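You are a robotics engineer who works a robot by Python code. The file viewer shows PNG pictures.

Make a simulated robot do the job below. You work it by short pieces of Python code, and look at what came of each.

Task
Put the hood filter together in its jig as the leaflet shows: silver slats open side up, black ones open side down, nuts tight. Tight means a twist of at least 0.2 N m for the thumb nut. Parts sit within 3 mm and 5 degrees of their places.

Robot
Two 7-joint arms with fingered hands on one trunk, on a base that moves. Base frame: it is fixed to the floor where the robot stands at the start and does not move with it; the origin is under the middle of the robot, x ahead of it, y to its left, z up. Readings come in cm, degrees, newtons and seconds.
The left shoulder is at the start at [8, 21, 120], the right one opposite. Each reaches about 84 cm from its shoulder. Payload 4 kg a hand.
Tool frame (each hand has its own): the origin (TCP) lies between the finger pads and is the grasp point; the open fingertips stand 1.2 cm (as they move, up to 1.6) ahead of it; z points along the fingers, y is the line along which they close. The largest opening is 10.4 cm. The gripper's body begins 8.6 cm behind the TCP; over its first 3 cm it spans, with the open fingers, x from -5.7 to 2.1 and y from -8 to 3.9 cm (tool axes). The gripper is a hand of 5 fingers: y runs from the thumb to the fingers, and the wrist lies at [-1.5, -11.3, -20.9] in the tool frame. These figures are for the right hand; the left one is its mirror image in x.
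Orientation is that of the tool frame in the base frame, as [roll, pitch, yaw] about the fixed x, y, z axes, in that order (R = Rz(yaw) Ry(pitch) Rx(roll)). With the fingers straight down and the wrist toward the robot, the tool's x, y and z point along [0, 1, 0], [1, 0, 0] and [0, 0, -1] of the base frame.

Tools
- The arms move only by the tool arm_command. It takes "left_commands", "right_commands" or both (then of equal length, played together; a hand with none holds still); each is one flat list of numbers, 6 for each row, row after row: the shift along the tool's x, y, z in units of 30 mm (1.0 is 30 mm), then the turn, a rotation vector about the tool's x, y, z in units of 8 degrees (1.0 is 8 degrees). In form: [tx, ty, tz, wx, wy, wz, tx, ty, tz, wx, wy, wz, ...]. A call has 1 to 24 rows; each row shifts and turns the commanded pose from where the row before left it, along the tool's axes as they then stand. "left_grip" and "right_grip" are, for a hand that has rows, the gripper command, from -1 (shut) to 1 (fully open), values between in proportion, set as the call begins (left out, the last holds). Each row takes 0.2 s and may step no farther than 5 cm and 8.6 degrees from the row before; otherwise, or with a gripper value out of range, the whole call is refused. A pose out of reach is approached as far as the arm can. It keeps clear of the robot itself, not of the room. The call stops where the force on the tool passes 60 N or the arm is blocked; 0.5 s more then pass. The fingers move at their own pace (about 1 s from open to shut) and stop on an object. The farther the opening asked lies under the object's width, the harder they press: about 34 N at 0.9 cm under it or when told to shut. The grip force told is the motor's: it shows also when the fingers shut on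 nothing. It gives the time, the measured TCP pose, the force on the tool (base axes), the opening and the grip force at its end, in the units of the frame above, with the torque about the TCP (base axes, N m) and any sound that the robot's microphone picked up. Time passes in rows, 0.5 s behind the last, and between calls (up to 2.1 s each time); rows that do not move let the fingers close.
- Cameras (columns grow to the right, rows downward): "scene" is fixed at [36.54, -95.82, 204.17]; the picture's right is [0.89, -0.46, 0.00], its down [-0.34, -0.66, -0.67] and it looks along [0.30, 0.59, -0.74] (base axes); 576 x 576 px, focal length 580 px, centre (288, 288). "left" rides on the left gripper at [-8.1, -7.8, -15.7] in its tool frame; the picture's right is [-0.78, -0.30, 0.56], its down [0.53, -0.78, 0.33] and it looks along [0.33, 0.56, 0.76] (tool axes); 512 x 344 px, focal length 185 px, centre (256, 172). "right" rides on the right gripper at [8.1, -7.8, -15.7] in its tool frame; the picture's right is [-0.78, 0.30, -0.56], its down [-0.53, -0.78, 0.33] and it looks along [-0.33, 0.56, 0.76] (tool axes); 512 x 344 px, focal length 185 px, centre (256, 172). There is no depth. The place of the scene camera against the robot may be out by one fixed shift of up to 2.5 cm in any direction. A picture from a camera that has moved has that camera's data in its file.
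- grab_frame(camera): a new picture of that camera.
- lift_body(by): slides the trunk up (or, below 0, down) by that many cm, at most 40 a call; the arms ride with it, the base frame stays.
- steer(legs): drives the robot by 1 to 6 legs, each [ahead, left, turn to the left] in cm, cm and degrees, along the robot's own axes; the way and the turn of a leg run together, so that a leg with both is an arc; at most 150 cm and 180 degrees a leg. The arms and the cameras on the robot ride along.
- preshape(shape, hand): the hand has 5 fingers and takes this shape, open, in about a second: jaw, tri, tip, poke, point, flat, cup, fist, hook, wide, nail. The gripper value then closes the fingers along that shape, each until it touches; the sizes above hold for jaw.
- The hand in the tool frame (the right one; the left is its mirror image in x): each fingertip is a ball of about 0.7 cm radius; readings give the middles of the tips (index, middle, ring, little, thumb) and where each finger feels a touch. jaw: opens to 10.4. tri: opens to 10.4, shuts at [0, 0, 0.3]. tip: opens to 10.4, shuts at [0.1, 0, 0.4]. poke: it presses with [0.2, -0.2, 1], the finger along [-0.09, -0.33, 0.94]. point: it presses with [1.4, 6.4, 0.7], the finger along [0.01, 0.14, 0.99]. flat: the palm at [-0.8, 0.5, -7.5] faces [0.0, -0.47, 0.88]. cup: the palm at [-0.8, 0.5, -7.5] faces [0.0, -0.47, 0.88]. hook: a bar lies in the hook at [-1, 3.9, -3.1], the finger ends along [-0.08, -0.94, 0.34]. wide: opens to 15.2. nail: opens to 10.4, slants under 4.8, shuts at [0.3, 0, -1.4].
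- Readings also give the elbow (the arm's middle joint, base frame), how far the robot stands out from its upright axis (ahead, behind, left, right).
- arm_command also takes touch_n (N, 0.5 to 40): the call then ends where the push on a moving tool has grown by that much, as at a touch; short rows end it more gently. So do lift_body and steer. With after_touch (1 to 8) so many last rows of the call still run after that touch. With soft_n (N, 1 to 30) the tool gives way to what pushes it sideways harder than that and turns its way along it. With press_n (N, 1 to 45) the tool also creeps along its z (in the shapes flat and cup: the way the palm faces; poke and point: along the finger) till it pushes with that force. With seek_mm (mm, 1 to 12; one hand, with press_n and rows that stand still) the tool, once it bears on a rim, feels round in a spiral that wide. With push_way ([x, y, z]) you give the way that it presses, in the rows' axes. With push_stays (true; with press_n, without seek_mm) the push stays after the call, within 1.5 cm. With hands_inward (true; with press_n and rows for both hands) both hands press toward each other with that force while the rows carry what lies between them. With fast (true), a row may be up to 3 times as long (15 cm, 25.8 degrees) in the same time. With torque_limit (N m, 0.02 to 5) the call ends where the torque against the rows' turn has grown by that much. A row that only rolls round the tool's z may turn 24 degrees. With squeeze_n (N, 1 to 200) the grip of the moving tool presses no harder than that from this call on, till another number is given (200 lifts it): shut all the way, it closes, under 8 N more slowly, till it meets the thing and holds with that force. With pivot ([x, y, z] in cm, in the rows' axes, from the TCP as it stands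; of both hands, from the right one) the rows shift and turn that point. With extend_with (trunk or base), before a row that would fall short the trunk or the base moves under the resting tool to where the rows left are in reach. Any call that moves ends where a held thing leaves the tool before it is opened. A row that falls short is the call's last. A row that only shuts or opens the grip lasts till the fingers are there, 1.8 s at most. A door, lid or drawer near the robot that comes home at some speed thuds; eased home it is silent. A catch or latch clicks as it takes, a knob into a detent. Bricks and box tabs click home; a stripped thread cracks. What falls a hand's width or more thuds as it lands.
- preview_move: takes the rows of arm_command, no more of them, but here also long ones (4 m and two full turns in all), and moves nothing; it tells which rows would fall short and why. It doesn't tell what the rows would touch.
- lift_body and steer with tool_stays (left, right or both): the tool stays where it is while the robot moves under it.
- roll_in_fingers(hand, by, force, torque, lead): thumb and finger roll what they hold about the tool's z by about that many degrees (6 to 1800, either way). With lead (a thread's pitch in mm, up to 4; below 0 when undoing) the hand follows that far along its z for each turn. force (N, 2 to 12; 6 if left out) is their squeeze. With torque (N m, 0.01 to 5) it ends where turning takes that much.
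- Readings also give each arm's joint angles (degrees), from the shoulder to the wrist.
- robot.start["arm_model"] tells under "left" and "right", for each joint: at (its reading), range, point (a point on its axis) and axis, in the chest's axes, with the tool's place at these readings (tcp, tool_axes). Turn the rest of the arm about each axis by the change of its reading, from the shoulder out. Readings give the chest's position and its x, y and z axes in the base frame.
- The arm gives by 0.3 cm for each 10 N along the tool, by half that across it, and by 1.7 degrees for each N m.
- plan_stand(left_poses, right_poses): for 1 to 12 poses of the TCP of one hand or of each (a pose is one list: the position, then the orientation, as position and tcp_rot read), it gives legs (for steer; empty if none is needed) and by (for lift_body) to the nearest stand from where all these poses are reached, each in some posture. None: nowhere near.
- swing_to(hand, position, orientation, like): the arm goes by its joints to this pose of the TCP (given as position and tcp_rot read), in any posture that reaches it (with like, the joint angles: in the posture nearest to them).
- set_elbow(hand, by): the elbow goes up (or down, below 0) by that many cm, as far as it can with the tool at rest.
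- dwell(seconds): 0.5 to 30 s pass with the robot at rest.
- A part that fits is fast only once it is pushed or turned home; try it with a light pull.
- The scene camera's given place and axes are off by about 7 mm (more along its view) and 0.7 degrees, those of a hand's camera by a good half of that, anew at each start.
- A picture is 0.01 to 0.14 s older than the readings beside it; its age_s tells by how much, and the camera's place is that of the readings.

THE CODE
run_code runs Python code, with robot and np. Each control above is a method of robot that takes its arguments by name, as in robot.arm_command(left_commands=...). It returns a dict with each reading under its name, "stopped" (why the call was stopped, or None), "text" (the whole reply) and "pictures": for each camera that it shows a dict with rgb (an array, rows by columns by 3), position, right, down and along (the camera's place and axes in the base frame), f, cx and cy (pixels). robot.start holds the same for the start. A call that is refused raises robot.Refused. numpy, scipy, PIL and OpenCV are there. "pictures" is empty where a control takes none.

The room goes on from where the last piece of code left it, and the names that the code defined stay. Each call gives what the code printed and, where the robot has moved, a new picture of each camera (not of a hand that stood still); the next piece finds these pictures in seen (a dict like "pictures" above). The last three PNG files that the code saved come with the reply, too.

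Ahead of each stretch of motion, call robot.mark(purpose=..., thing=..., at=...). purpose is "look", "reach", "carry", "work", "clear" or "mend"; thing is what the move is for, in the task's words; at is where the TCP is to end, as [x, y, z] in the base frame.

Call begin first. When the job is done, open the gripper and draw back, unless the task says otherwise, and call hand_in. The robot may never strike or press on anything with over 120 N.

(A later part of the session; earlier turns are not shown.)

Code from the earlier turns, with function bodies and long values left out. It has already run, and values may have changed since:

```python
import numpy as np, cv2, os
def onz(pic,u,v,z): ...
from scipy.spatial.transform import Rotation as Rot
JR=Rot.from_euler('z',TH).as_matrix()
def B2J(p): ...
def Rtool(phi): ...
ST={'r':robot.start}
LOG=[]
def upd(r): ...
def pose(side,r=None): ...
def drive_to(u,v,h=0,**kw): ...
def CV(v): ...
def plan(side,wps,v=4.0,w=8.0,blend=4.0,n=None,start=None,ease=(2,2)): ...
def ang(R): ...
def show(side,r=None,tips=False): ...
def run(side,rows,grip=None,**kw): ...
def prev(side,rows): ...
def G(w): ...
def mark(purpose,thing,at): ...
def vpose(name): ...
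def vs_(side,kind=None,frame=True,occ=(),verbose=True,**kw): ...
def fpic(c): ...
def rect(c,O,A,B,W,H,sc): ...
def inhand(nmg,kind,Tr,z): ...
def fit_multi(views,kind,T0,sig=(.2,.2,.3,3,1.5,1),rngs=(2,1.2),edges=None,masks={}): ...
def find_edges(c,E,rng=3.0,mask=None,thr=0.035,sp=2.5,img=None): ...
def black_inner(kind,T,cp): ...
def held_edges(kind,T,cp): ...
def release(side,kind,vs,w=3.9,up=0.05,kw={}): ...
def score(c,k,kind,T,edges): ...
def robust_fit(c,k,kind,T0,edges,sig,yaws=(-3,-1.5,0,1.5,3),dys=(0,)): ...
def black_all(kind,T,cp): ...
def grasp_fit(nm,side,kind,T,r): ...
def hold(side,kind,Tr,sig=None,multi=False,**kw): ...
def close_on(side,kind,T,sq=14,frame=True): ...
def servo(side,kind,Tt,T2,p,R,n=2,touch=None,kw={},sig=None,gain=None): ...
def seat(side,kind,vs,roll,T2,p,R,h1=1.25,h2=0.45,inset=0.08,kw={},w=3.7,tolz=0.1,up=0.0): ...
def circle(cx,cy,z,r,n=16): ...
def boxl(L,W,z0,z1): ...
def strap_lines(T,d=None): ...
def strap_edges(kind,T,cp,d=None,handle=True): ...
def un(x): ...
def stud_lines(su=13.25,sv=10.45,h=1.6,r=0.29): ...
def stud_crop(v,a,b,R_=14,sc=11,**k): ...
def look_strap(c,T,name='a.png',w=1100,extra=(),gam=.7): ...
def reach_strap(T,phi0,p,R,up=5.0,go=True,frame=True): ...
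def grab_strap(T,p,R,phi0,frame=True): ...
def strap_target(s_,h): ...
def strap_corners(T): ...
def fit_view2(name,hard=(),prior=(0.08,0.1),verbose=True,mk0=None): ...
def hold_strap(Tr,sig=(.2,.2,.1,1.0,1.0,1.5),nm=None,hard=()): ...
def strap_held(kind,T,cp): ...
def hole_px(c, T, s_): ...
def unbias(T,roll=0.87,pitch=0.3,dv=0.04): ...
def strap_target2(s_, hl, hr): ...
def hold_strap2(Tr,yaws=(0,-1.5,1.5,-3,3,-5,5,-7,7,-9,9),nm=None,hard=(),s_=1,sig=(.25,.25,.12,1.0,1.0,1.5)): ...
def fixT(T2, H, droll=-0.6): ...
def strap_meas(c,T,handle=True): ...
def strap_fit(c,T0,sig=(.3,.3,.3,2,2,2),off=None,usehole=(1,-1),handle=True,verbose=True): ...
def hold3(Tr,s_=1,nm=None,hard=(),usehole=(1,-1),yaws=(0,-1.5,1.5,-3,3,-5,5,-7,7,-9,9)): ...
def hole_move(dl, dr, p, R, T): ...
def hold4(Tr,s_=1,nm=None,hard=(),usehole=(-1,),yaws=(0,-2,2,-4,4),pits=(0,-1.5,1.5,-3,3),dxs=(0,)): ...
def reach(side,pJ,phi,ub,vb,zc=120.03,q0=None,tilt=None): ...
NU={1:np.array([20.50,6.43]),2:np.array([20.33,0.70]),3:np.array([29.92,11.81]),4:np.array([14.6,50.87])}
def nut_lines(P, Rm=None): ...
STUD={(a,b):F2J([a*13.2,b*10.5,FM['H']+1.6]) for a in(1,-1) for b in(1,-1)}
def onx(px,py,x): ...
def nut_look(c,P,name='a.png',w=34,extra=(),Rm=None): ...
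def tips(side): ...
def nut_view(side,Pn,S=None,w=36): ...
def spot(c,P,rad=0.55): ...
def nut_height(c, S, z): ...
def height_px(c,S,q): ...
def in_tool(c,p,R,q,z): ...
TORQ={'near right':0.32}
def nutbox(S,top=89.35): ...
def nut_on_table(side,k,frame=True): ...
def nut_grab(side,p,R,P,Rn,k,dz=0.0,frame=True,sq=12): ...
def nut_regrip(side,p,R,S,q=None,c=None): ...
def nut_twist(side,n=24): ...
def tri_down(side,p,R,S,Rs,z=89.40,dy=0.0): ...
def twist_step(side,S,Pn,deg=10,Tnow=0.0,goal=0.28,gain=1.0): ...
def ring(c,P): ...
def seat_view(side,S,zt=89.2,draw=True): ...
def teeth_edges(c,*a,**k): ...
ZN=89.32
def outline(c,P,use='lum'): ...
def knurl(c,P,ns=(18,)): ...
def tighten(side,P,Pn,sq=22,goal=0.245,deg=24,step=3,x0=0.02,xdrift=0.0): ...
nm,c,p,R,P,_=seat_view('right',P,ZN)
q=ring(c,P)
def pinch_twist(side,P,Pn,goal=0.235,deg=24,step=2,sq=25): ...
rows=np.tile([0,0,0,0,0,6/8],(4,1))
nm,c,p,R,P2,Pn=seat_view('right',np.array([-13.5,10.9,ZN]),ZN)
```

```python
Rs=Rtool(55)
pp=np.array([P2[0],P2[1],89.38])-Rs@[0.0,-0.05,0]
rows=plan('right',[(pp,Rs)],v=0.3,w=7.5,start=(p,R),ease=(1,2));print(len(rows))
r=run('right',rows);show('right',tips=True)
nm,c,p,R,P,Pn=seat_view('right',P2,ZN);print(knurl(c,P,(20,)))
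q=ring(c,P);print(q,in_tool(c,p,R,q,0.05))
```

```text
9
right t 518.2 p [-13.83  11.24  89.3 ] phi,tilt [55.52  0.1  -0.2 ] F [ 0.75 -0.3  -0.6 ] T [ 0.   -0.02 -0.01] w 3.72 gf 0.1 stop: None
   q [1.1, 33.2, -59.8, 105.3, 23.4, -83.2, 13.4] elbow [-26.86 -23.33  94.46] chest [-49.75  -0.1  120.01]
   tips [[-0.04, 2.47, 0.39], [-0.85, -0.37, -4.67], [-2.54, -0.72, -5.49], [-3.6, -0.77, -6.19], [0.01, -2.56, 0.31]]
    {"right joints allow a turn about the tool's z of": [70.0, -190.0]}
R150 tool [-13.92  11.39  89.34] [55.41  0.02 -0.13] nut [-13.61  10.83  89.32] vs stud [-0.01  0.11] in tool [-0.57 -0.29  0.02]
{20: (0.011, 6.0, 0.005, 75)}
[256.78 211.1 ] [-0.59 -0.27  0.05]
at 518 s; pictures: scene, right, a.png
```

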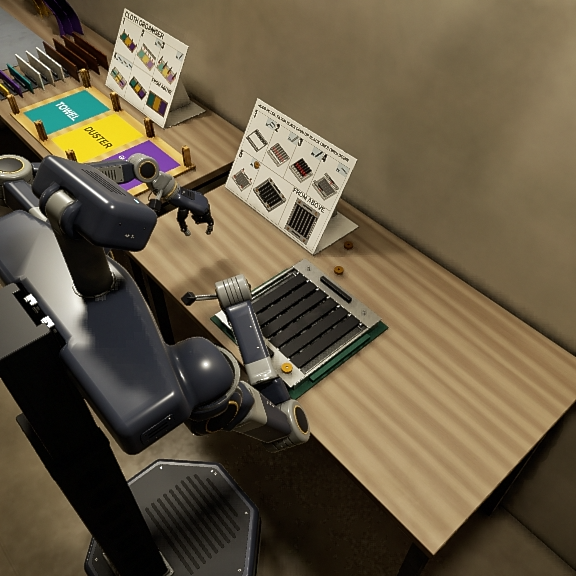

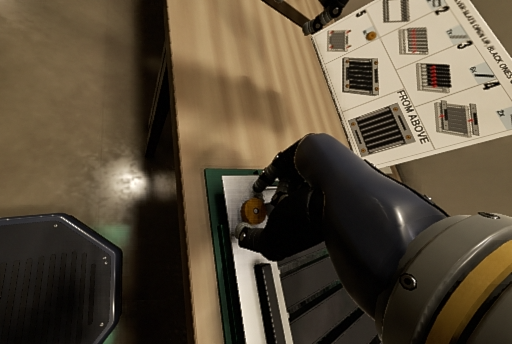

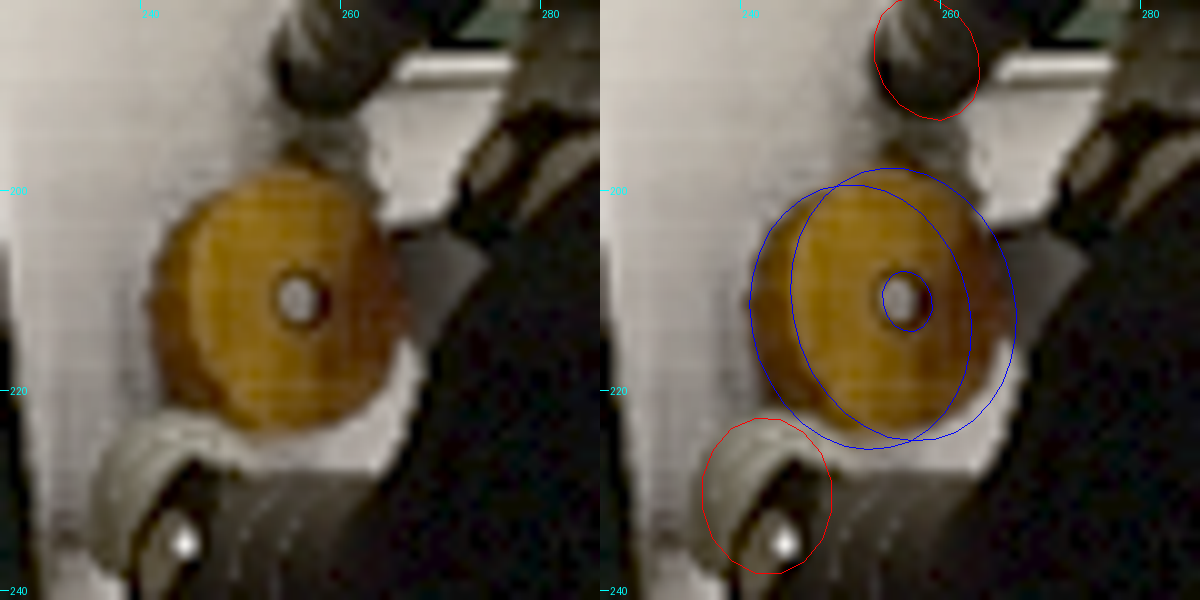

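```python
Pn=in_tool(c,p,R,q,0.05)
rows=np.tile([(Pn[0]-0.0)/3/2,(Pn[1]+0.05)/3/2,0,0,0,2.5/8],(2,1))
r=run('right',np.vstack([rows,np.zeros((1,6))]));show('right',tips=True)
nm,c,p,R,P,_=seat_view('right',P,ZN);q=ring(c,P);Pn=in_tool(c,p,R,q,0.05);print(q,Pn,knurl(c,P,(20,)))
def brisk(side,goal=0.27,n=6,step=8,sq=16,ff=0.0):
    r=run(side,np.zeros((4,6)),grip=G(1.2),squeeze_n=sq);show(side,tips=True)
    T0=r[side+'_wrist_torque'][2];Fm=np.array(r[side+'_wrist_force'])
    if np.hypot(*Fm[:2])>4 or r[side+'_gripper_force']<0.7*sq:print('poor hold');return None
    rows=np.tile([ff/3/n,0,0,0,0,step/8],(n,1))
    r=run(side,rows,torque_limit=float(goal-(T0 if abs(T0)>0.06 else 0.5*T0)));show(side,tips=True)
    return r[side+'_wrist_torque'][2],r['stopped']
if -0.15<Pn[0]<0.1 and abs(Pn[1])<0.2:
    res=brisk('right',ff=0.3);print(res)
    r=upd(robot.dwell(seconds=0.5));show('right',tips=True)
    nm,c,p,R,P2,_=seat_view('right',P,ZN);print(knurl(c,P2,(20,)))
```

```text
right t 519.0 p [-13.58  10.59  89.48] phi,tilt [50.52 -0.3   0.3 ] F [0.66 0.14 0.6 ] T [-0.03  0.01 -0.07] w 3.72 gf 0.1 stop: None
   q [1.2, 32.0, -59.4, 106.3, 19.9, -84.1, 17.5] elbow [-27.23 -23.36  93.89] chest [-49.75  -0.1  120.01]
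   tips [[-0.04, 2.47, 0.39], [-0.85, -0.37, -4.67], [-2.54, -0.72, -5.49], [-3.6, -0.77, -6.19], [0.01, -2.56, 0.31]]
    {"right joints allow a turn about the tool's z of": [60.0, -200.0]}
R151 tool [-13.6   10.83  89.49] [50.53 -0.23  0.4 ] nut [-13.63  10.81  89.32] vs stud [-0.02 -0.02] in tool [ 0.   -0.03  0.17]
[252.28 206.35] [ 0.06 -0.08  0.05] {20: (0.016, 5.6, 0.004, 114)}
right t 520.9 p [-13.53  10.59  89.44] phi,tilt [50.52 -0.3   0.3 ] F [ 0.63 -0.37  0.2 ] T [ 0.01 -0.01  0.01] w 2.07 gf 16.2 stop: None
   q [1.1, 32.0, -59.5, 106.2, 19.9, -84.1, 17.5] elbow [-27.23 -23.36  93.89] chest [-49.73  -0.11 120.01]
   tips [[0.1, 1.49, 0.42], [-0.8, -0.33, -5.75], [-2.53, -0.64, -6.42], [-3.5, -0.6, -6.96], [0.05, -1.91, 0.29]]
    {'left_mean force': [-0.09, 0.33, 0.19], 'right_mean force': [0.1, -0.08, 0.05], 'right_touch': [[-0.02, 1.18, 0.43], None, None, None, [0.06, -1.37, 0.35]], "right joints allow a turn about the tool's z of": [60.0, -200.0]}
right t 523.4 p [-13.59  11.28  89.49] phi,tilt [ 2.32 -0.3   0.5 ] F [ 5.09  6.42 -0.9 ] T [ 0.03 -0.02  0.02] w 1.81 gf 16.1 stop: None
   q [-21.3, 35.5, -54.2, 99.3, -7.0, -107.4, 67.9] elbow [-26.34 -16.99  94.8 ] chest [-49.54   0.09 119.92]
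   tips [[-0.01, 1.43, 0.42], [-0.84, -0.3, -5.88], [-2.53, -0.34, -6.65], [-3.76, -0.68, -7.11], [0.99, -1.16, 0.07]]
    {'right_touch': [[-0.06, 1.03, 0.44], None, None, None, [0.45, -0.79, 0.06]], "right joints allow a turn about the tool's z of": [10.0, -240.0]}
(0.02, None)
right t 523.9 p [-13.34  11.52  89.43] phi,tilt [ 2.42 -0.3   0.8 ] F [ 5.68  8.64 -0.2 ] T [0.05 0.03 0.06] w 1.54 gf 15.4 stop: None
   q [-21.4, 35.7, -54.2, 99.2, -6.9, -107.3, 68.0] elbow [-25.95 -16.75  95.14] chest [-49.59   0.28 119.93]
   tips [[0.1, 0.94, 0.28], [-0.84, -0.3, -5.88], [-2.53, -0.34, -6.65], [-3.76, -0.68, -7.11], [0.65, -0.71, -0.03]]
    {'left_mean force': [-0.2, 0.17, -0.28], 'right_mean force': [3.58, 9.29, 0.03], 'right_touch': [[-0.21, 0.7, 0.38], None, None, None, [0.21, -0.62, 0.31]]}
R152 tool [-13.47  11.67  89.51] [ 2.41 -0.39  0.8 ] nut [-13.94  11.68  89.32] vs stud [-0.31  0.87] in tool [ 0.03 -0.47  0.19]
{20: (0.0, 0.0, nan, 0)}
at 524 s; pictures: scene, right, a.png
```

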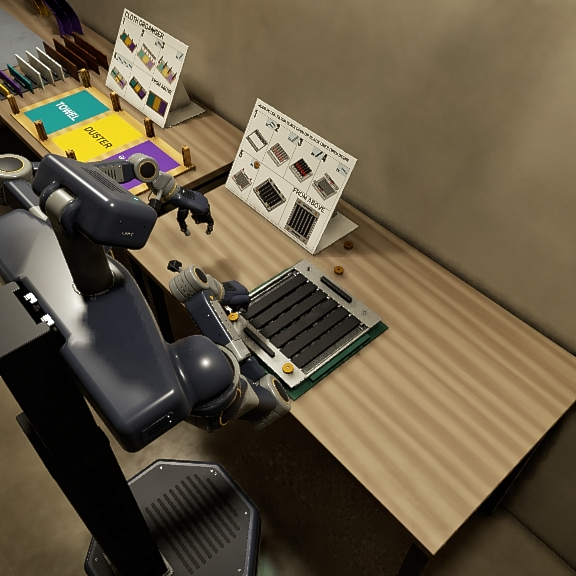

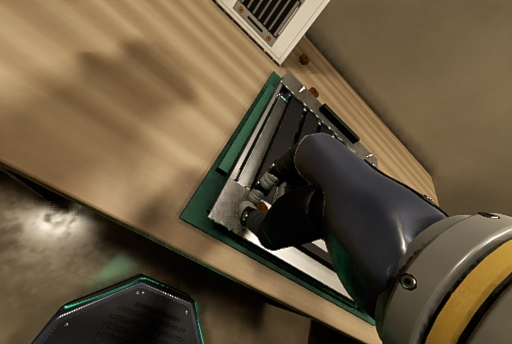

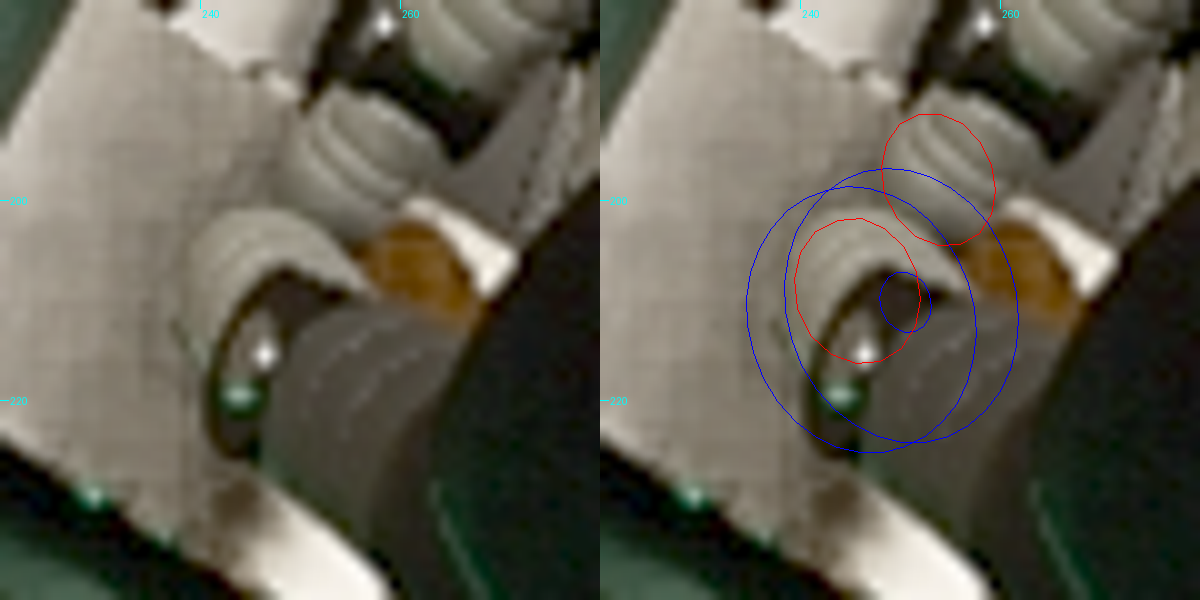

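```python
r=run('right',np.zeros((1,6)),grip=G(3.8));show('right',tips=True)
nm,c,p,R,P,Pn=seat_view('right',np.array([-13.6,10.7,ZN]),ZN);print(knurl(c,P,(20,)))
for n_ in('R108','R109','L116','L117'):
    c_=CV(n_);p_,R_=vpose(n_);Pt=p_+R_@in_tool(c_,p_,R_,ring(c_,p_+R_@[0.1 if n_[0]=='R' else -.2,0,.13]),0.13);print(n_,ang(R_)[0],knurl(c_,Pt,(20,)))
```

```text
right t 526.3 p [-13.24  11.72  89.69] phi,tilt [ 2.01 -0.7   1.1 ] F [-1.04 -0.04 -0.2 ] T [-0.01 -0.01  0.02] w 3.85 gf 0.1 stop: None
   q [-22.0, 36.1, -53.8, 98.4, -7.0, -106.9, 68.7] elbow [-26.32 -16.52  95.09] chest [-49.77   0.11 120.01]
   tips [[-0.02, 2.55, 0.39], [-0.94, -0.36, -4.72], [-2.49, -0.75, -5.57], [-3.59, -0.85, -6.23], [0.07, -2.77, 0.35]]
    {'left_mean force': [-0.27, -0.14, 0.03], 'right_mean force': [0.29, 1.28, -0.19], "right joints allow a turn about the tool's z of": [10.0, -240.0]}
R153 tool [-13.36  11.88  89.67] [ 1.96 -0.64  1.21] nut [-13.64  10.58  89.32] vs stud [-0.04 -0.12] in tool [-1.29 -0.33  0.31]
{20: (0.009, 6.8, 0.006, 70)}
R108 39.818913637334184 {20: (0.012, 4.1, 0.003, 95)}
R109 30.309062626339283 {20: (0.014, 16.2, 0.004, 93)}
L116 -4.975556010043879 {20: (0.011, 10.2, 0.003, 98)}
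L117 -2.9889814143896025 {20: (0.013, 12.5, 0.004, 87)}
at 526 s; pictures: scene, right, a.png
```

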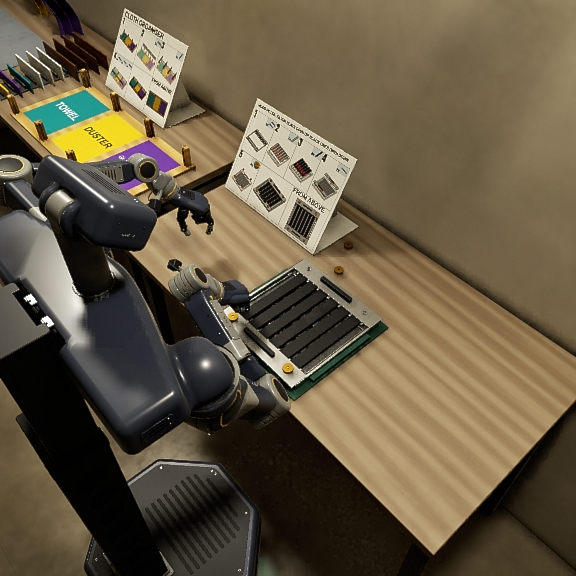

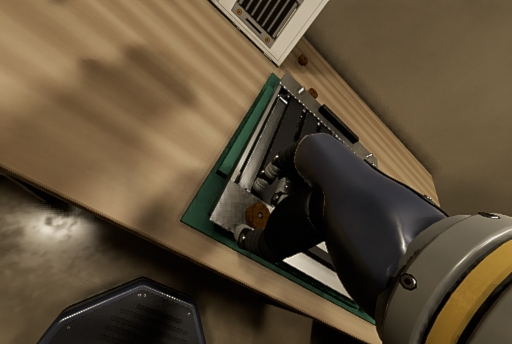

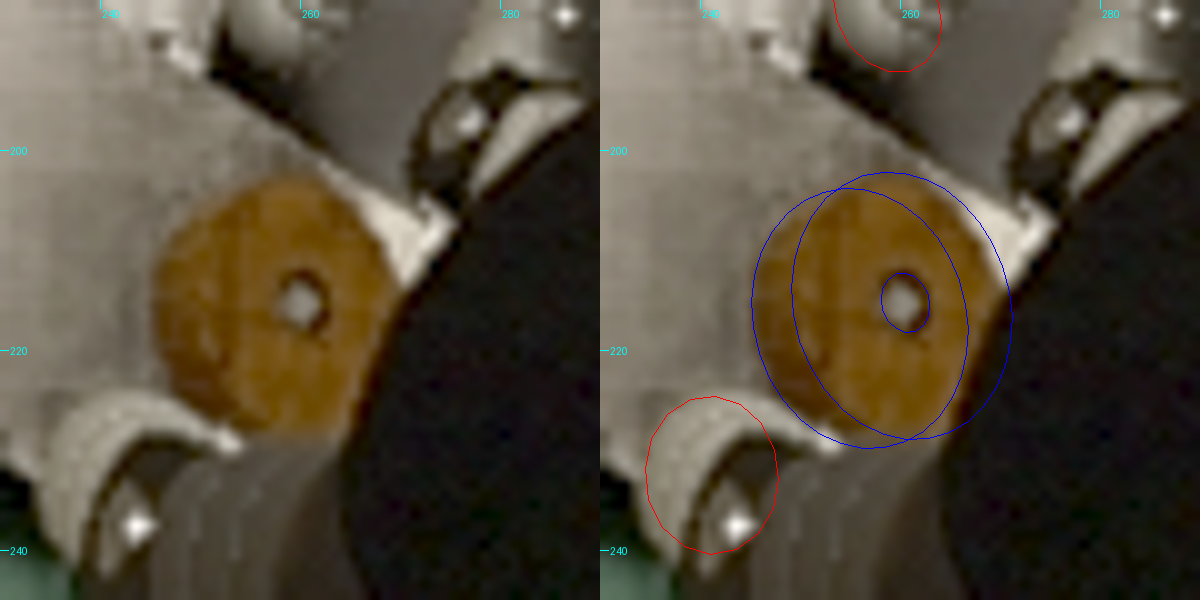

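```python
pp=np.array([P[0],P[1]+0.05,89.40]);Rs=Rtool(48)
w1=(pp+[0,0,.1],Rtool(12));w2=(pp,Rtool(54));w3=(pp,Rs)
rows=np.vstack([plan('right',[w1,w2],v=0.6,w=7.5,start=(p,R),blend=0.05,ease=(1,1)),plan('right',[w3],w=3,start=w2,ease=(0,0)),np.zeros((1,6))]);print(len(rows))
mark('work','thumb nut',pp)
r=run('right',rows,grip=G(3.6)) if False else run('right',rows);show('right',tips=True)
nm,c,p,R,P,Pn=seat_view('right',P,ZN);print(knurl(c,P,(20,)))
q=ring(c,P);print(q,in_tool(c,p,R,q,0.05))
```

```text
13
right t 529.4 p [-13.54   9.67  89.16] phi,tilt [47.9  1.  -0.9] F [ 9.46 -1.76  0.6 ] T [-0.15  0.05 -0.28] w 4.22 gf 0.0 stop: None
   q [0.9, 30.7, -59.2, 107.4, 16.7, -86.7, 18.9] elbow [-27.96 -23.32  93.72] chest [-49.5   -0.13 120.  ]
   tips [[-0.09, 3.08, 0.39], [-0.94, -0.36, -4.72], [-2.49, -0.75, -5.57], [-3.59, -0.85, -6.23], [0.02, -2.86, 0.41]]
    {'right_touch': [[0.11, 3.37, 1.16], None, None, None, [0.4, -3.28, 1.26]], "right joints allow a turn about the tool's z of": [60.0, -200.0]}
R154 tool [-13.6    9.85  89.22] [47.84  0.84 -0.79] nut [-13.68  10.64  89.32] vs stud [-0.03  0.06] in tool [ 0.58  0.53 -0.11]
{20: (0.01, 6.8, 0.003, 128)}
[251.01 198.11] [0.51 0.62 0.05]
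at 529 s; pictures: scene, right, a.png
```

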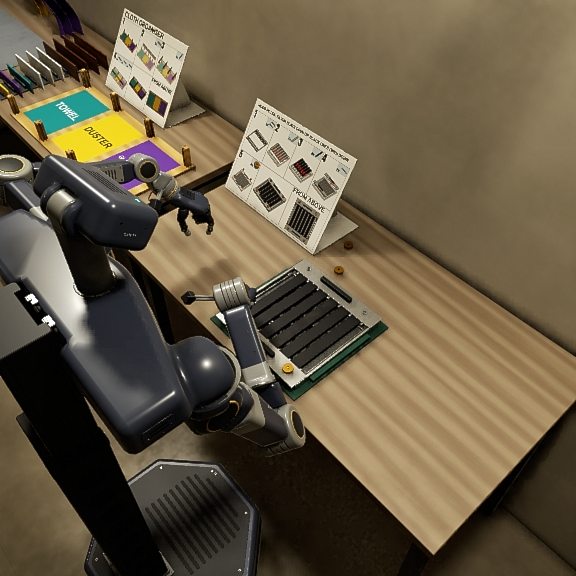

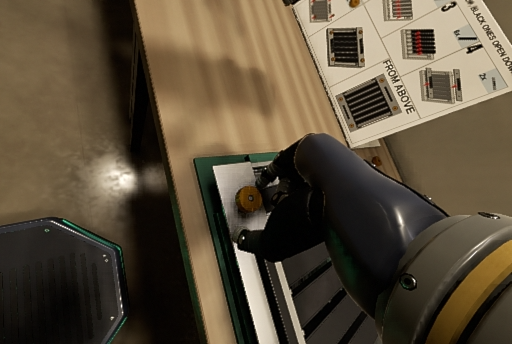

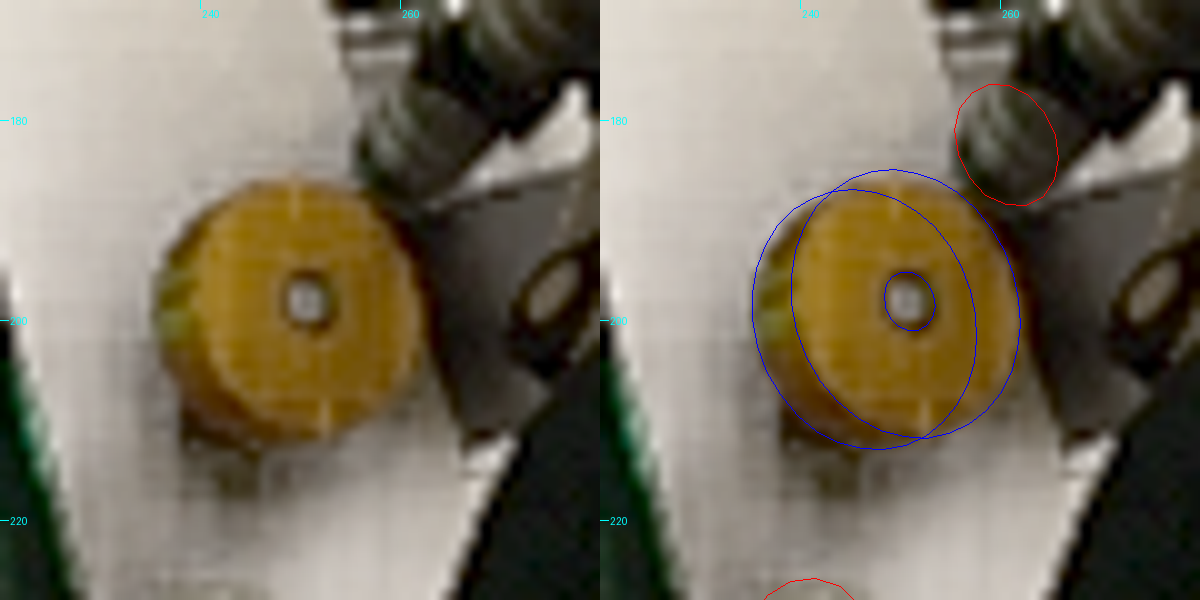

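```python
pc=np.array([-13.98,9.85,89.18]);Rc=Rot.from_matrix(Rs.T@R).as_rotvec()*0.7;Rc=Rs@Rot.from_rotvec(Rc).as_matrix()
pp=np.array([P[0],P[1],89.45])
rows=np.vstack([plan('right',[(pc+[0.5,0.1,0.45],Rc),(pp,Rs)],v=0.35,start=(pc,Rc),blend=0.15,ease=(1,1)),np.zeros((1,6))]);print(len(rows))
mark('mend','thumb nut',pp)
r=run('right',rows,grip=G(3.5));show('right',tips=True)
nm,c,p,R,P,Pn=seat_view('right',P,ZN);print(knurl(c,P,(20,)))
```

```text
6
right t 530.9 p [-13.67  10.66  89.44] phi,tilt [48.82  0.7   0.3 ] F [ 1.06 -0.69  0.2 ] T [ 0.03 -0.03  0.01] w 3.71 gf 0.1 stop: None
   q [-0.4, 31.8, -58.2, 106.2, 18.5, -85.8, 19.0] elbow [-27.25 -22.92  94.06] chest [-49.64   0.01 120.16]
   tips [[0.04, 2.49, 0.39], [-0.94, -0.36, -4.72], [-2.49, -0.75, -5.57], [-3.59, -0.85, -6.23], [-0.04, -2.69, 0.31]]
    {"right joints allow a turn about the tool's z of": [60.0, -200.0]}
R155 tool [-13.69  10.72  89.46] [48.69  0.62  0.37] nut [-13.66  10.62  89.32] vs stud [ 0.01 -0.02] in tool [-0.09 -0.06  0.14]
{20: (0.011, 5.5, 0.003, 138)}
at 531 s; pictures: scene, right, a.png
```

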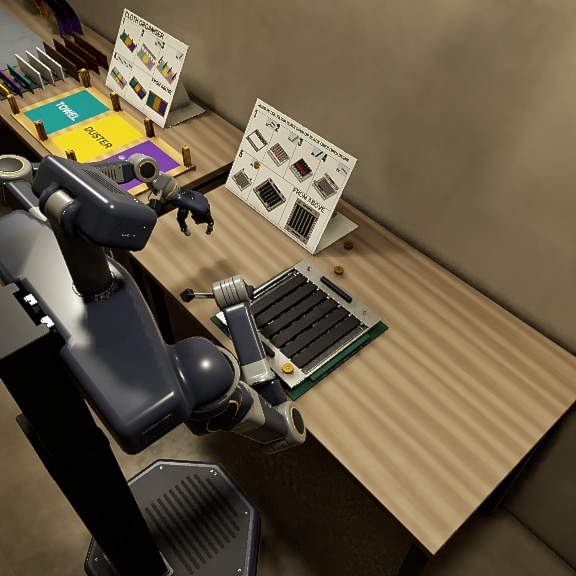

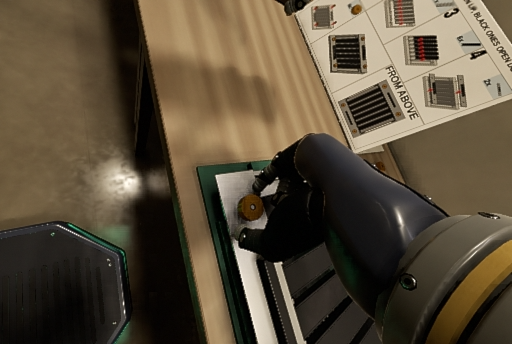

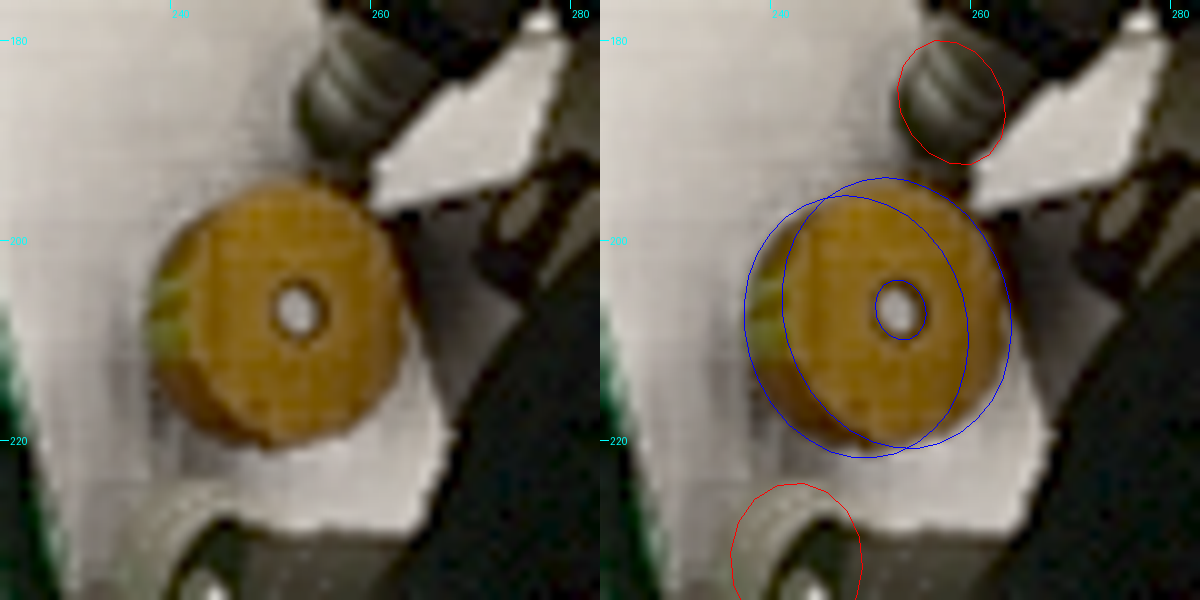

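```python
def nut_px(side,zt=0.06,x0=0.0):
    nm,c,p,R=vs_(side,frame=False);q=ring(c,p+R@[x0,-0.05,zt]);Pn=in_tool(c,p,R,q,zt)
    try:k=knurl(c,p+R@Pn,(20,))[20]
    except Exception:k=None
    return nm,c,p,R,Pn,k
def state(side,Pn,k):
    r=ST['r'];p,R=pose(side);F=R.T@(np.array(r[side+'_wrist_force'])@JR);f=np.array(r[side+'_fingertips'],float);T=r[side+'_wrist_torque'][2]
    print('t %.1f phi %.1f T %.2f Ftool'%(r['t'],ang(R)[0],T),F.round(1),'gf',r[side+'_gripper_force'],'nut',Pn[:2].round(2),'index',f[0],'thumb',f[4],'knurl',k,'STOP '+r['stopped'][:70] if r['stopped'] else '')
    return T,F
def step_twist(side,Pn,goal=0.25,maxdeg=36,sq=26,ff=0.04,dz=0.0,x_end=-0.15,close=True):
    if close:
        r=run(side,np.vstack([[Pn[0]/3,(Pn[1]+0.05)/3,dz/3,0,0,0],np.zeros((1,6))]))
        r=run(side,np.zeros((4,6)),grip=G(1.2),squeeze_n=sq)
    nm,c,p,R,Pn,k=nut_px(side);T,F=state(side,Pn,k);done=False
    if ST['r'][side+'_gripper_force']<18:print('weak hold');return False
    for i in range(int(maxdeg/6)):
        if abs(Pn[0])>0.4 or np.hypot(*F[:2])>10:print('off centre');break
        xt=x_end*np.clip((T+0.08)/0.27,0,1);dx=np.clip(0.8*(Pn[0]-xt)+ff,-0.2,0.2)
        rows=np.tile([dx/9,0,0,0,0,2/8],(3,1))
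        r=run(side,rows,torque_limit=float(max(0.04,goal-T)))
        nm,c,p,R,Pn,k=nut_px(side,x0=Pn[0]);T,F=state(side,Pn,k)
        if T>=goal-0.005:done=True;break
    nut_look(c,p+R@Pn,w=30);return done
ok=step_twist('right',Pn,dz=0.07);print(ok)
if ok:r=run('right',np.zeros((1,6)),grip=G(3.8));show('right',tips=True)
```

```text
t 533.0 phi 48.7 T -0.02 Ftool [ 0.4 -1.6 -0.1] gf 25.7 nut [0.03 0.04] index [0.05 1.57 0.36] thumb [ 0.01 -1.66  0.3 ] knurl (0.01, 7.5, 0.004, 76) 
t 533.9 phi 42.6 T 0.00 Ftool [-1.  -1.9 -0.6] gf 26.2 nut [-0.04  0.05] index [0.07 1.64 0.24] thumb [-0.23 -1.69  0.18] knurl (0.007, 9.1, 0.003, 103) 
t 534.8 phi 36.8 T 0.13 Ftool [-1.3 -0.9 -0.3] gf 26.2 nut [-0.09  0.02] index [0.07 1.64 0.24] thumb [-0.37 -1.71  0.18] knurl (0.01, 6.4, 0.002, 98) 
t 535.8 phi 30.5 T 0.08 Ftool [-7.1  2.1 -0.3] gf 25.3 nut [ 0.36 -0.02] index [0.08 1.4  0.29] thumb [-0.03 -1.52  0.21] knurl (0.017, 4.8, 0.005, 96) 
t 536.9 phi 24.2 T 0.02 Ftool [-6.   2.6  0.6] gf 15.4 nut [ 0.16 -0.06] index [0.07 1.4  0.41] thumb [-0.35 -1.5   0.26] knurl (0.014, 6.9, 0.005, 84) 
t 537.8 phi 18.7 T 0.13 Ftool [-8.2  1.8  0.2] gf 16.0 nut [-0.07  0.02] index [-0.05  1.39  0.29] thumb [-0.57 -1.56  0.13] knurl (0.013, 9.3, 0.004, 88) 
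t 538.9 phi 12.6 T 0.25 Ftool [-9.4  2.9  0.8] gf 15.3 nut [-0.1   0.01] index [-0.05  1.39  0.29] thumb [-0.76 -1.49  0.23] knurl (0.004, 7.3, 0.004, 99) 
True
right t 540.8 p [-13.61  10.85  89.29] phi,tilt [12.62  0.5  -0.2 ] F [-0.82  0.01 -0.4 ] T [-0.01 -0.02 -0.02] w 3.89 gf 0.1 stop: None
   q [-16.3, 33.8, -55.7, 102.2, -3.5, -102.4, 57.4] elbow [-26.53 -18.57  94.62] chest [-49.62   0.03 120.01]
   tips [[-0.13, 2.58, 0.42], [-0.87, -0.39, -4.86], [-2.49, -0.69, -5.66], [-3.65, -0.75, -6.14], [-0.06, -2.72, 0.26]]
    {'left_mean force': [0.05, -0.23, -0.03], 'right_mean force': [1.05, -1.74, -0.13], "right joints allow a turn about the tool's z of": [20.0, -230.0]}
at 541 s; pictures: scene, right, a.png
```

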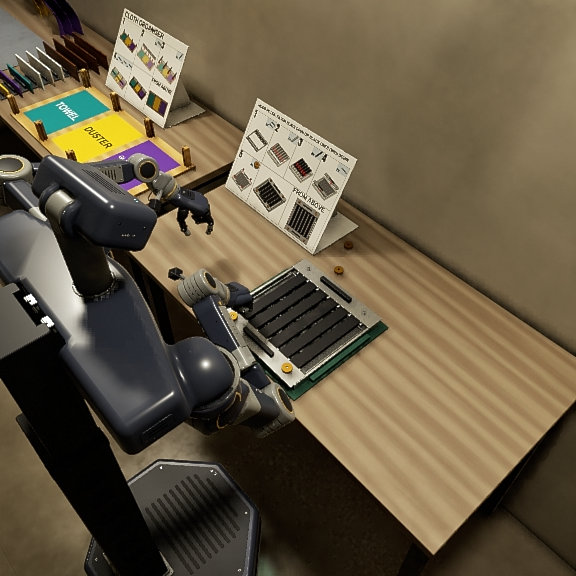

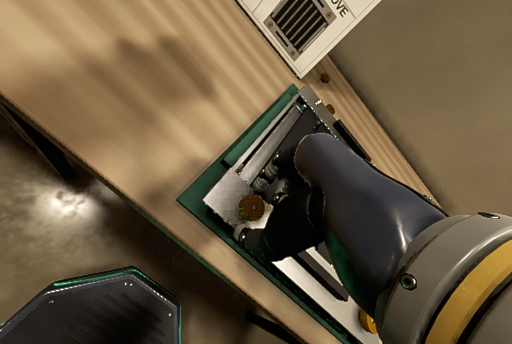

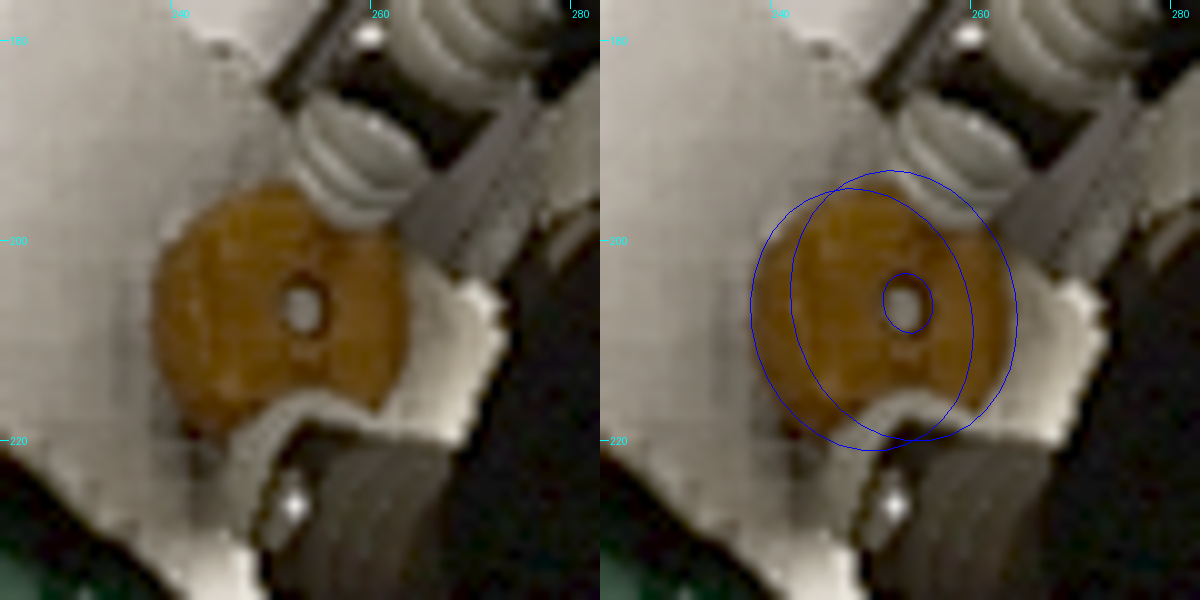

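```python
TORQ['near left']=0.25
nm,c,p,R,P,Pn=seat_view('right',P,ZN);print(knurl(c,P,(20,)));NL=P.copy()
for ub,vb in((-38,6),(-39,4)):
  for nm_,pJ,phis in(('N1',[*NU[1],86.4],(40,)),('fl',STUD[1,1],(60,30,0)),('N3',[*NU[3],86.4],(5,)),('fr',STUD[1,-1],(60,30,0))):
    for phi in phis:
        q,e,m,el=reach('right',pJ,phi,ub,vb,q0=[0,40,-50,90,0,-90,40]);print(ub,vb,nm_,phi,q.round(0),'err %.2f margin %.0f'%(e,m),el)
print(ST['r']['stands out']);show('left')
```

```text
R163 tool [-13.69  10.94  89.43] [12.6   0.43 -0.26] nut [-13.68  10.73  89.32] vs stud [-0.02  0.11] in tool [-0.2  -0.04  0.11]
{20: (0.016, 5.2, 0.004, 130)}
-38 6 N1 40 [ 11.  49. -52.  71.  39. -65.  -2.] err 0.00 margin 50 [ -9.24 -20.89  99.37]
-38 6 fl 60 [ 14.  50. -61.  82.  51. -70. -11.] err 0.00 margin 45 [ -8.92 -22.44 100.22]
-38 6 fl 30 [  8.  44. -57.  89.  23. -78.  24.] err 0.00 margin 37 [-10.69 -19.65  97.7 ]
-38 6 fl 0 [ -8.  40. -45.  86.  -0. -92.  51.] err 0.00 margin 23 [-11.79 -14.09  96.33]
-38 6 N3 5 [-16.  63. -40.  35.  14. -60.  37.] err 0.00 margin 33 [ -4.66  -9.43 105.22]
-38 6 fr 60 [ 50.  51. -68.  88.  70. -76. -36.] err 0.00 margin 39 [-17.12 -33.73 100.6 ]
-38 6 fr 30 [ 47.  37. -60. 100.  39. -79.  -6.] err 0.00 margin 36 [-19.94 -28.92  95.52]
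-38 6 fr 0 [ 33.  28. -50. 105.   9. -87.  22.] err 0.00 margin 28 [-20.45 -23.27  92.88]
-39 4 N1 40 [  7.  51. -51.  66.  39. -64.  -1.] err 0.00 margin 51 [ -9.13 -21.33 100.15]
-39 4 fl 60 [ 10.  52. -59.  78.  51. -69. -10.] err 0.00 margin 46 [ -8.89 -22.7  100.78]
-39 4 fl 30 [  4.  46. -56.  84.  23. -76.  26.] err 0.00 margin 39 [-10.5  -20.18  98.53]
-39 4 fl 0 [-11.  44. -45.  81.   1. -91.  53.] err 0.00 margin 24 [-11.51 -14.88  97.46]
-39 4 N3 5 [-21.  68. -39.  24.  15. -56.  37.] err 0.00 margin 22 [ -5.24  -8.81 107.3 ]
-39 4 fr 60 [ 45.  51. -66.  86.  68. -75. -34.] err 0.00 margin 40 [-16.65 -34.68 100.66]
-39 4 fr 30 [ 43.  38. -60.  98.  38. -78.  -3.] err 0.00 margin 37 [-19.39 -30.49  95.98]
-39 4 fr 0 [ 29.  30. -49. 102.   9. -87.  25.] err 0.00 margin 28 [-19.87 -25.06  93.44]
[49.7, 27.0, 56.7, 28.8]
left t 540.8 p [-5.25 36.14 95.67] phi,tilt [-34.88   0.2   -0.2 ] F [-0.32 -0.85  0.6 ] T [0.   0.01 0.02] w 3.82 gf 0.1 stop: None
   q [88.1, 95.2, -101.5, 98.1, 114.9, -45.8, -35.7] elbow [-42.59  50.55 123.16] chest [-49.62   0.03 120.01]
    {'left_mean force': [0.05, -0.23, -0.03], 'right_mean force': [1.05, -1.74, -0.13], "right joints allow a turn about the tool's z of": [20.0, -230.0]}
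at 541 s; pictures: a.png
```

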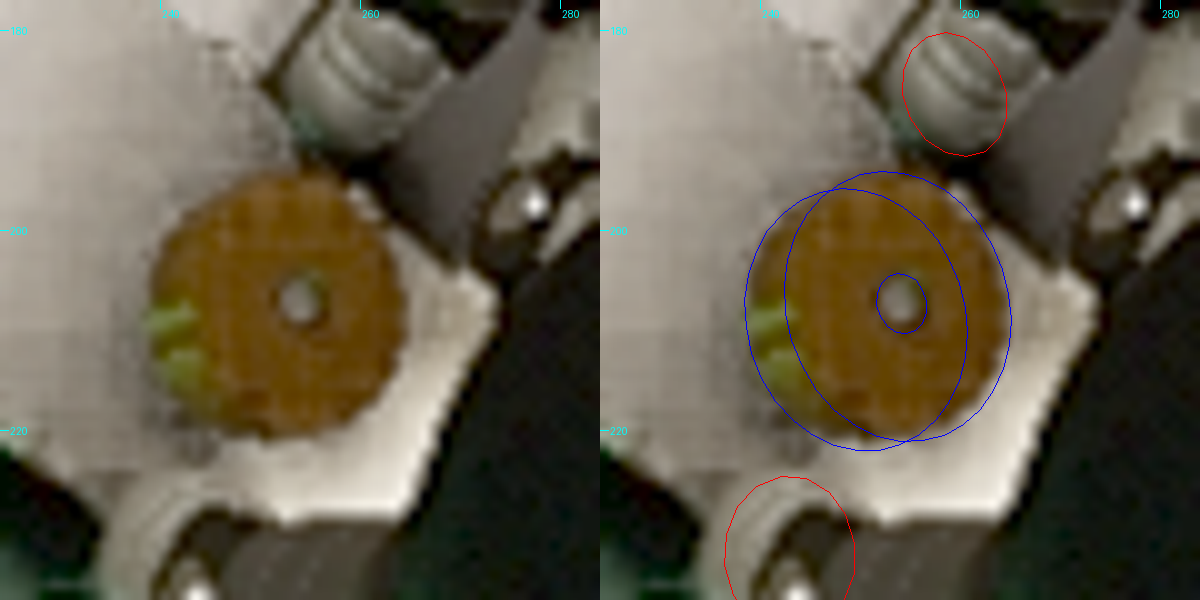

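```python
Rn=Rtool(40);hov=np.array([NU[1][0]-12,NU[1][1]-6,95.0])
mark('clear','thumb nut',p+[0,0,5])
rows=plan('right',[(p+[0,0,6],R),(hov,Rn)],v=3.5,start=(p,R),blend=3,ease=(3,2));tx=prev('right',rows);print(len(rows),tx[:30]);assert tx.startswith('every row')
r=run('right',rows);show('right')
mark('reach','thumb nut',[*NU[1],86.4])
r=drive_to(-38,6,h=-0.68);show('right');show('left');print(r['robot x, y, heading'],B2J([*r['robot x, y, heading'][:2],0]))
nm,c,p,R,P=nut_on_table('right',1)
print('N3',onz(c,*spot(c,np.array([*NU[3],86.29])),86.29))
```

```text
11 every row is in reach
right fi
right t 543.4 p [ 8.29  0.64 94.82] phi,tilt [39.92 -0.1   0.4 ] F [0.03 0.92 0.2 ] T [ 0.01 -0.   -0.02] w 3.89 gf 0.1 stop: None
   q [5.5, 52.7, -39.1, 76.5, 36.2, -80.1, -2.0] elbow [-19.41 -25.31 101.04] chest [-49.65  -0.06 120.13]
    {"right joints allow a turn about the tool's z of": [130.0, -80.0]}
leg [11.91  6.37] -0.5
right t 545.4 p [20.35  6.22 94.91] phi,tilt [39.42  0.1   0.1 ] F [-1.27 -0.5  -0.5 ] T [ 0.    0.   -0.01] w 3.89 gf 0.0 stop: None
   q [5.4, 52.7, -39.2, 76.5, 35.9, -80.3, -1.8] elbow [ -7.57 -19.18 100.87] chest [-37.48   6.07 120.19]
left t 545.4 p [ 7.2  41.94 95.76] phi,tilt [-35.48   0.1   -0.3 ] F [-0.03 -0.51 -0.2 ] T [ 0.02 -0.01  0.  ] w 3.82 gf 0.0 stop: None
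   q [88.3, 95.1, -101.5, 98.2, 114.8, -45.8, -35.9] elbow [-29.79  56.86 123.05] chest [-37.48   6.07 120.19]
[45.25, -14.69, 13.6] [-37.89   5.97   0.  ]
R164 view corr [ 0.06 -0.08 -0.   -0.05 -0.03  0.02] sd [0.04 0.04 0.04] n 123 mad 0.12 teeth [(0, 14, -0.06), (1, 14, -0.16), (2, 11, 0.1)]
nut [20.56  6.34 86.29] tool [20.4   6.2  94.88] [39.41  0.08  0.21] in tool [-0.03  0.22  8.59]
N3 [29.87 11.72 86.29]
at 545 s; pictures: scene, right, left, a.png
```

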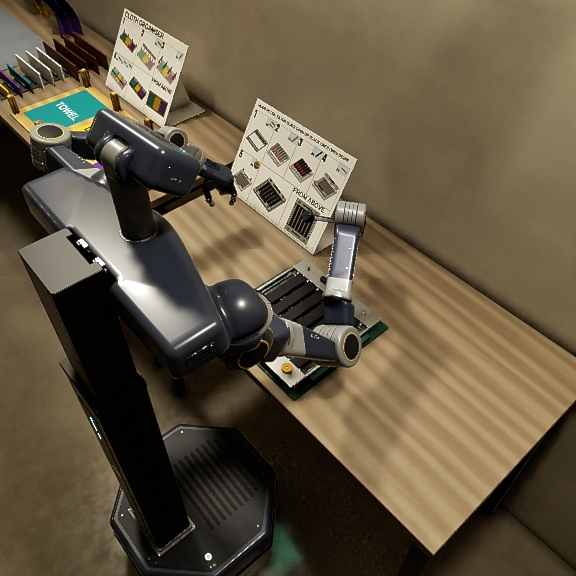

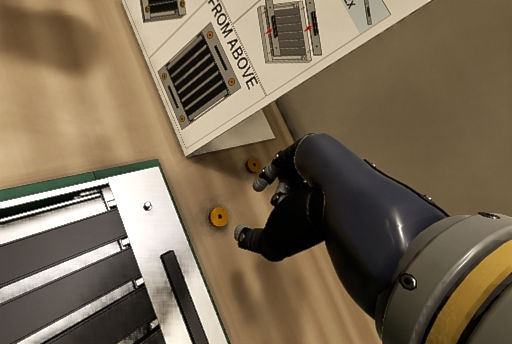

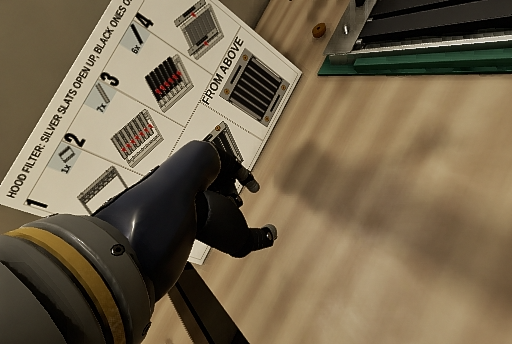

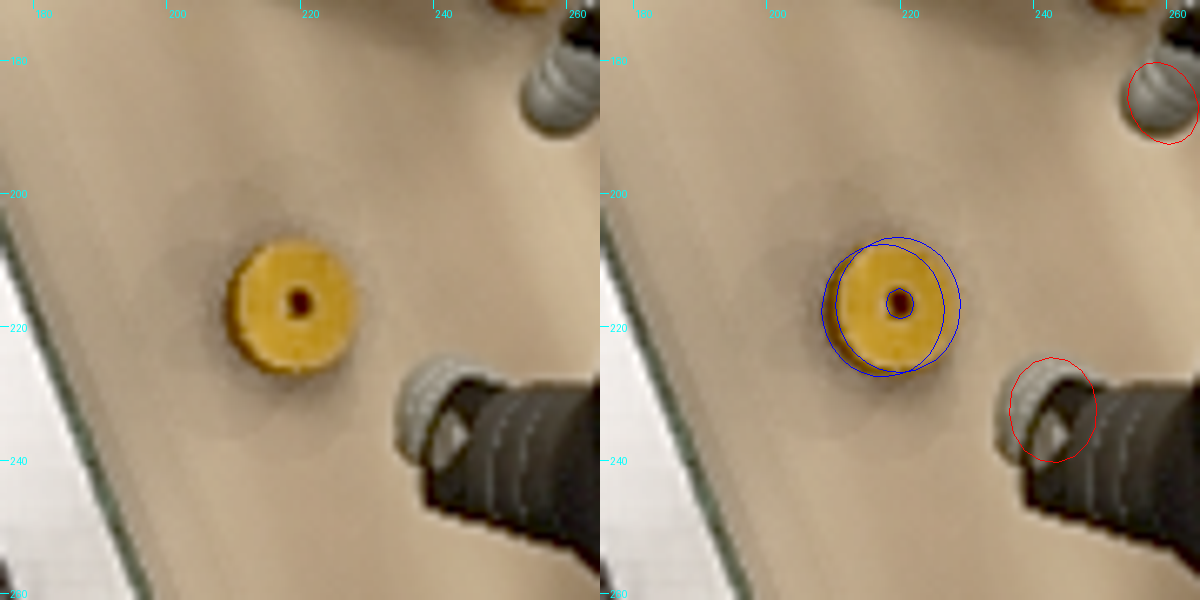

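```python
import inspect
print(NU, STUD, ZN, TORQ)
print(pose('right'))
```

```text
{1: array([20.5 ,  6.43]), 2: array([20.3 ,  0.71]), 3: array([29.92, 11.81]), 4: array([14.6 , 50.87])} {(1, 1): array([12.8 , 10.63, 89.18]), (1, -1): array([ 12.76, -10.37,  89.18]), (-1, 1): array([-13.6 ,  10.68,  89.18]), (-1, -1): array([-13.64, -10.32,  89.18])} 89.32 {'near right': 0.32, 'near left': 0.25}
(array([20.35,  6.22, 94.91]), array([[-0.63,  0.77, -0.  ],
       [ 0.77,  0.64,  0.  ],
       [ 0.  , -0.  , -1.  ]]))
at 545 s; pictures: none, as the robot has not moved
```

```python
Rn=Rtool(40)
print(P, p, ang(R))
mark('reach','thumb nut',[P[0],P[1],86.4])
tgt=np.array([P[0],P[1],88.3])-Rn@[0.05,0,0]
r=run('right',plan('right',[(tgt,Rn)],v=1.2,start=(p,R)),touch_n=4);show('right',tips=True)
nm,c,p,R,P=nut_on_table('right',1)
```

```text
[20.56  6.34 86.29] [20.4   6.2  94.88] [39.41  0.08  0.21]
right t 548.5 p [20.58  6.23 88.27] phi,tilt [39.92  0.3   0.3 ] F [0.32 0.43 0.6 ] T [-0.    0.02  0.  ] w 3.89 gf 0.0 stop: None
   q [5.5, 46.3, -40.6, 72.2, 33.5, -71.4, -5.6] elbow [ -9.82 -18.96  98.29] chest [-37.49   6.07 120.19]
   tips [[-0.13, 2.58, 0.42], [-0.85, -0.33, -4.65], [-2.54, -0.71, -5.49], [-3.65, -0.75, -6.14], [-0.06, -2.72, 0.26]]
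    {"right joints allow a turn about the tool's z of": [130.0, -80.0]}
R165 view corr [ 0.05 -0.04 -0.05  0.01 -0.02 -0.01] sd [0.03 0.03 0.03] n 140 mad 0.11 teeth [(0, 18, -0.06), (1, 18, -0.1), (2, 14, 0.01)]
nut [20.58  6.32 86.29] tool [20.61  6.29 88.23] [39.86  0.25  0.25] in tool [0.04 0.01 1.94]
at 549 s; pictures: scene, right, a.png
```

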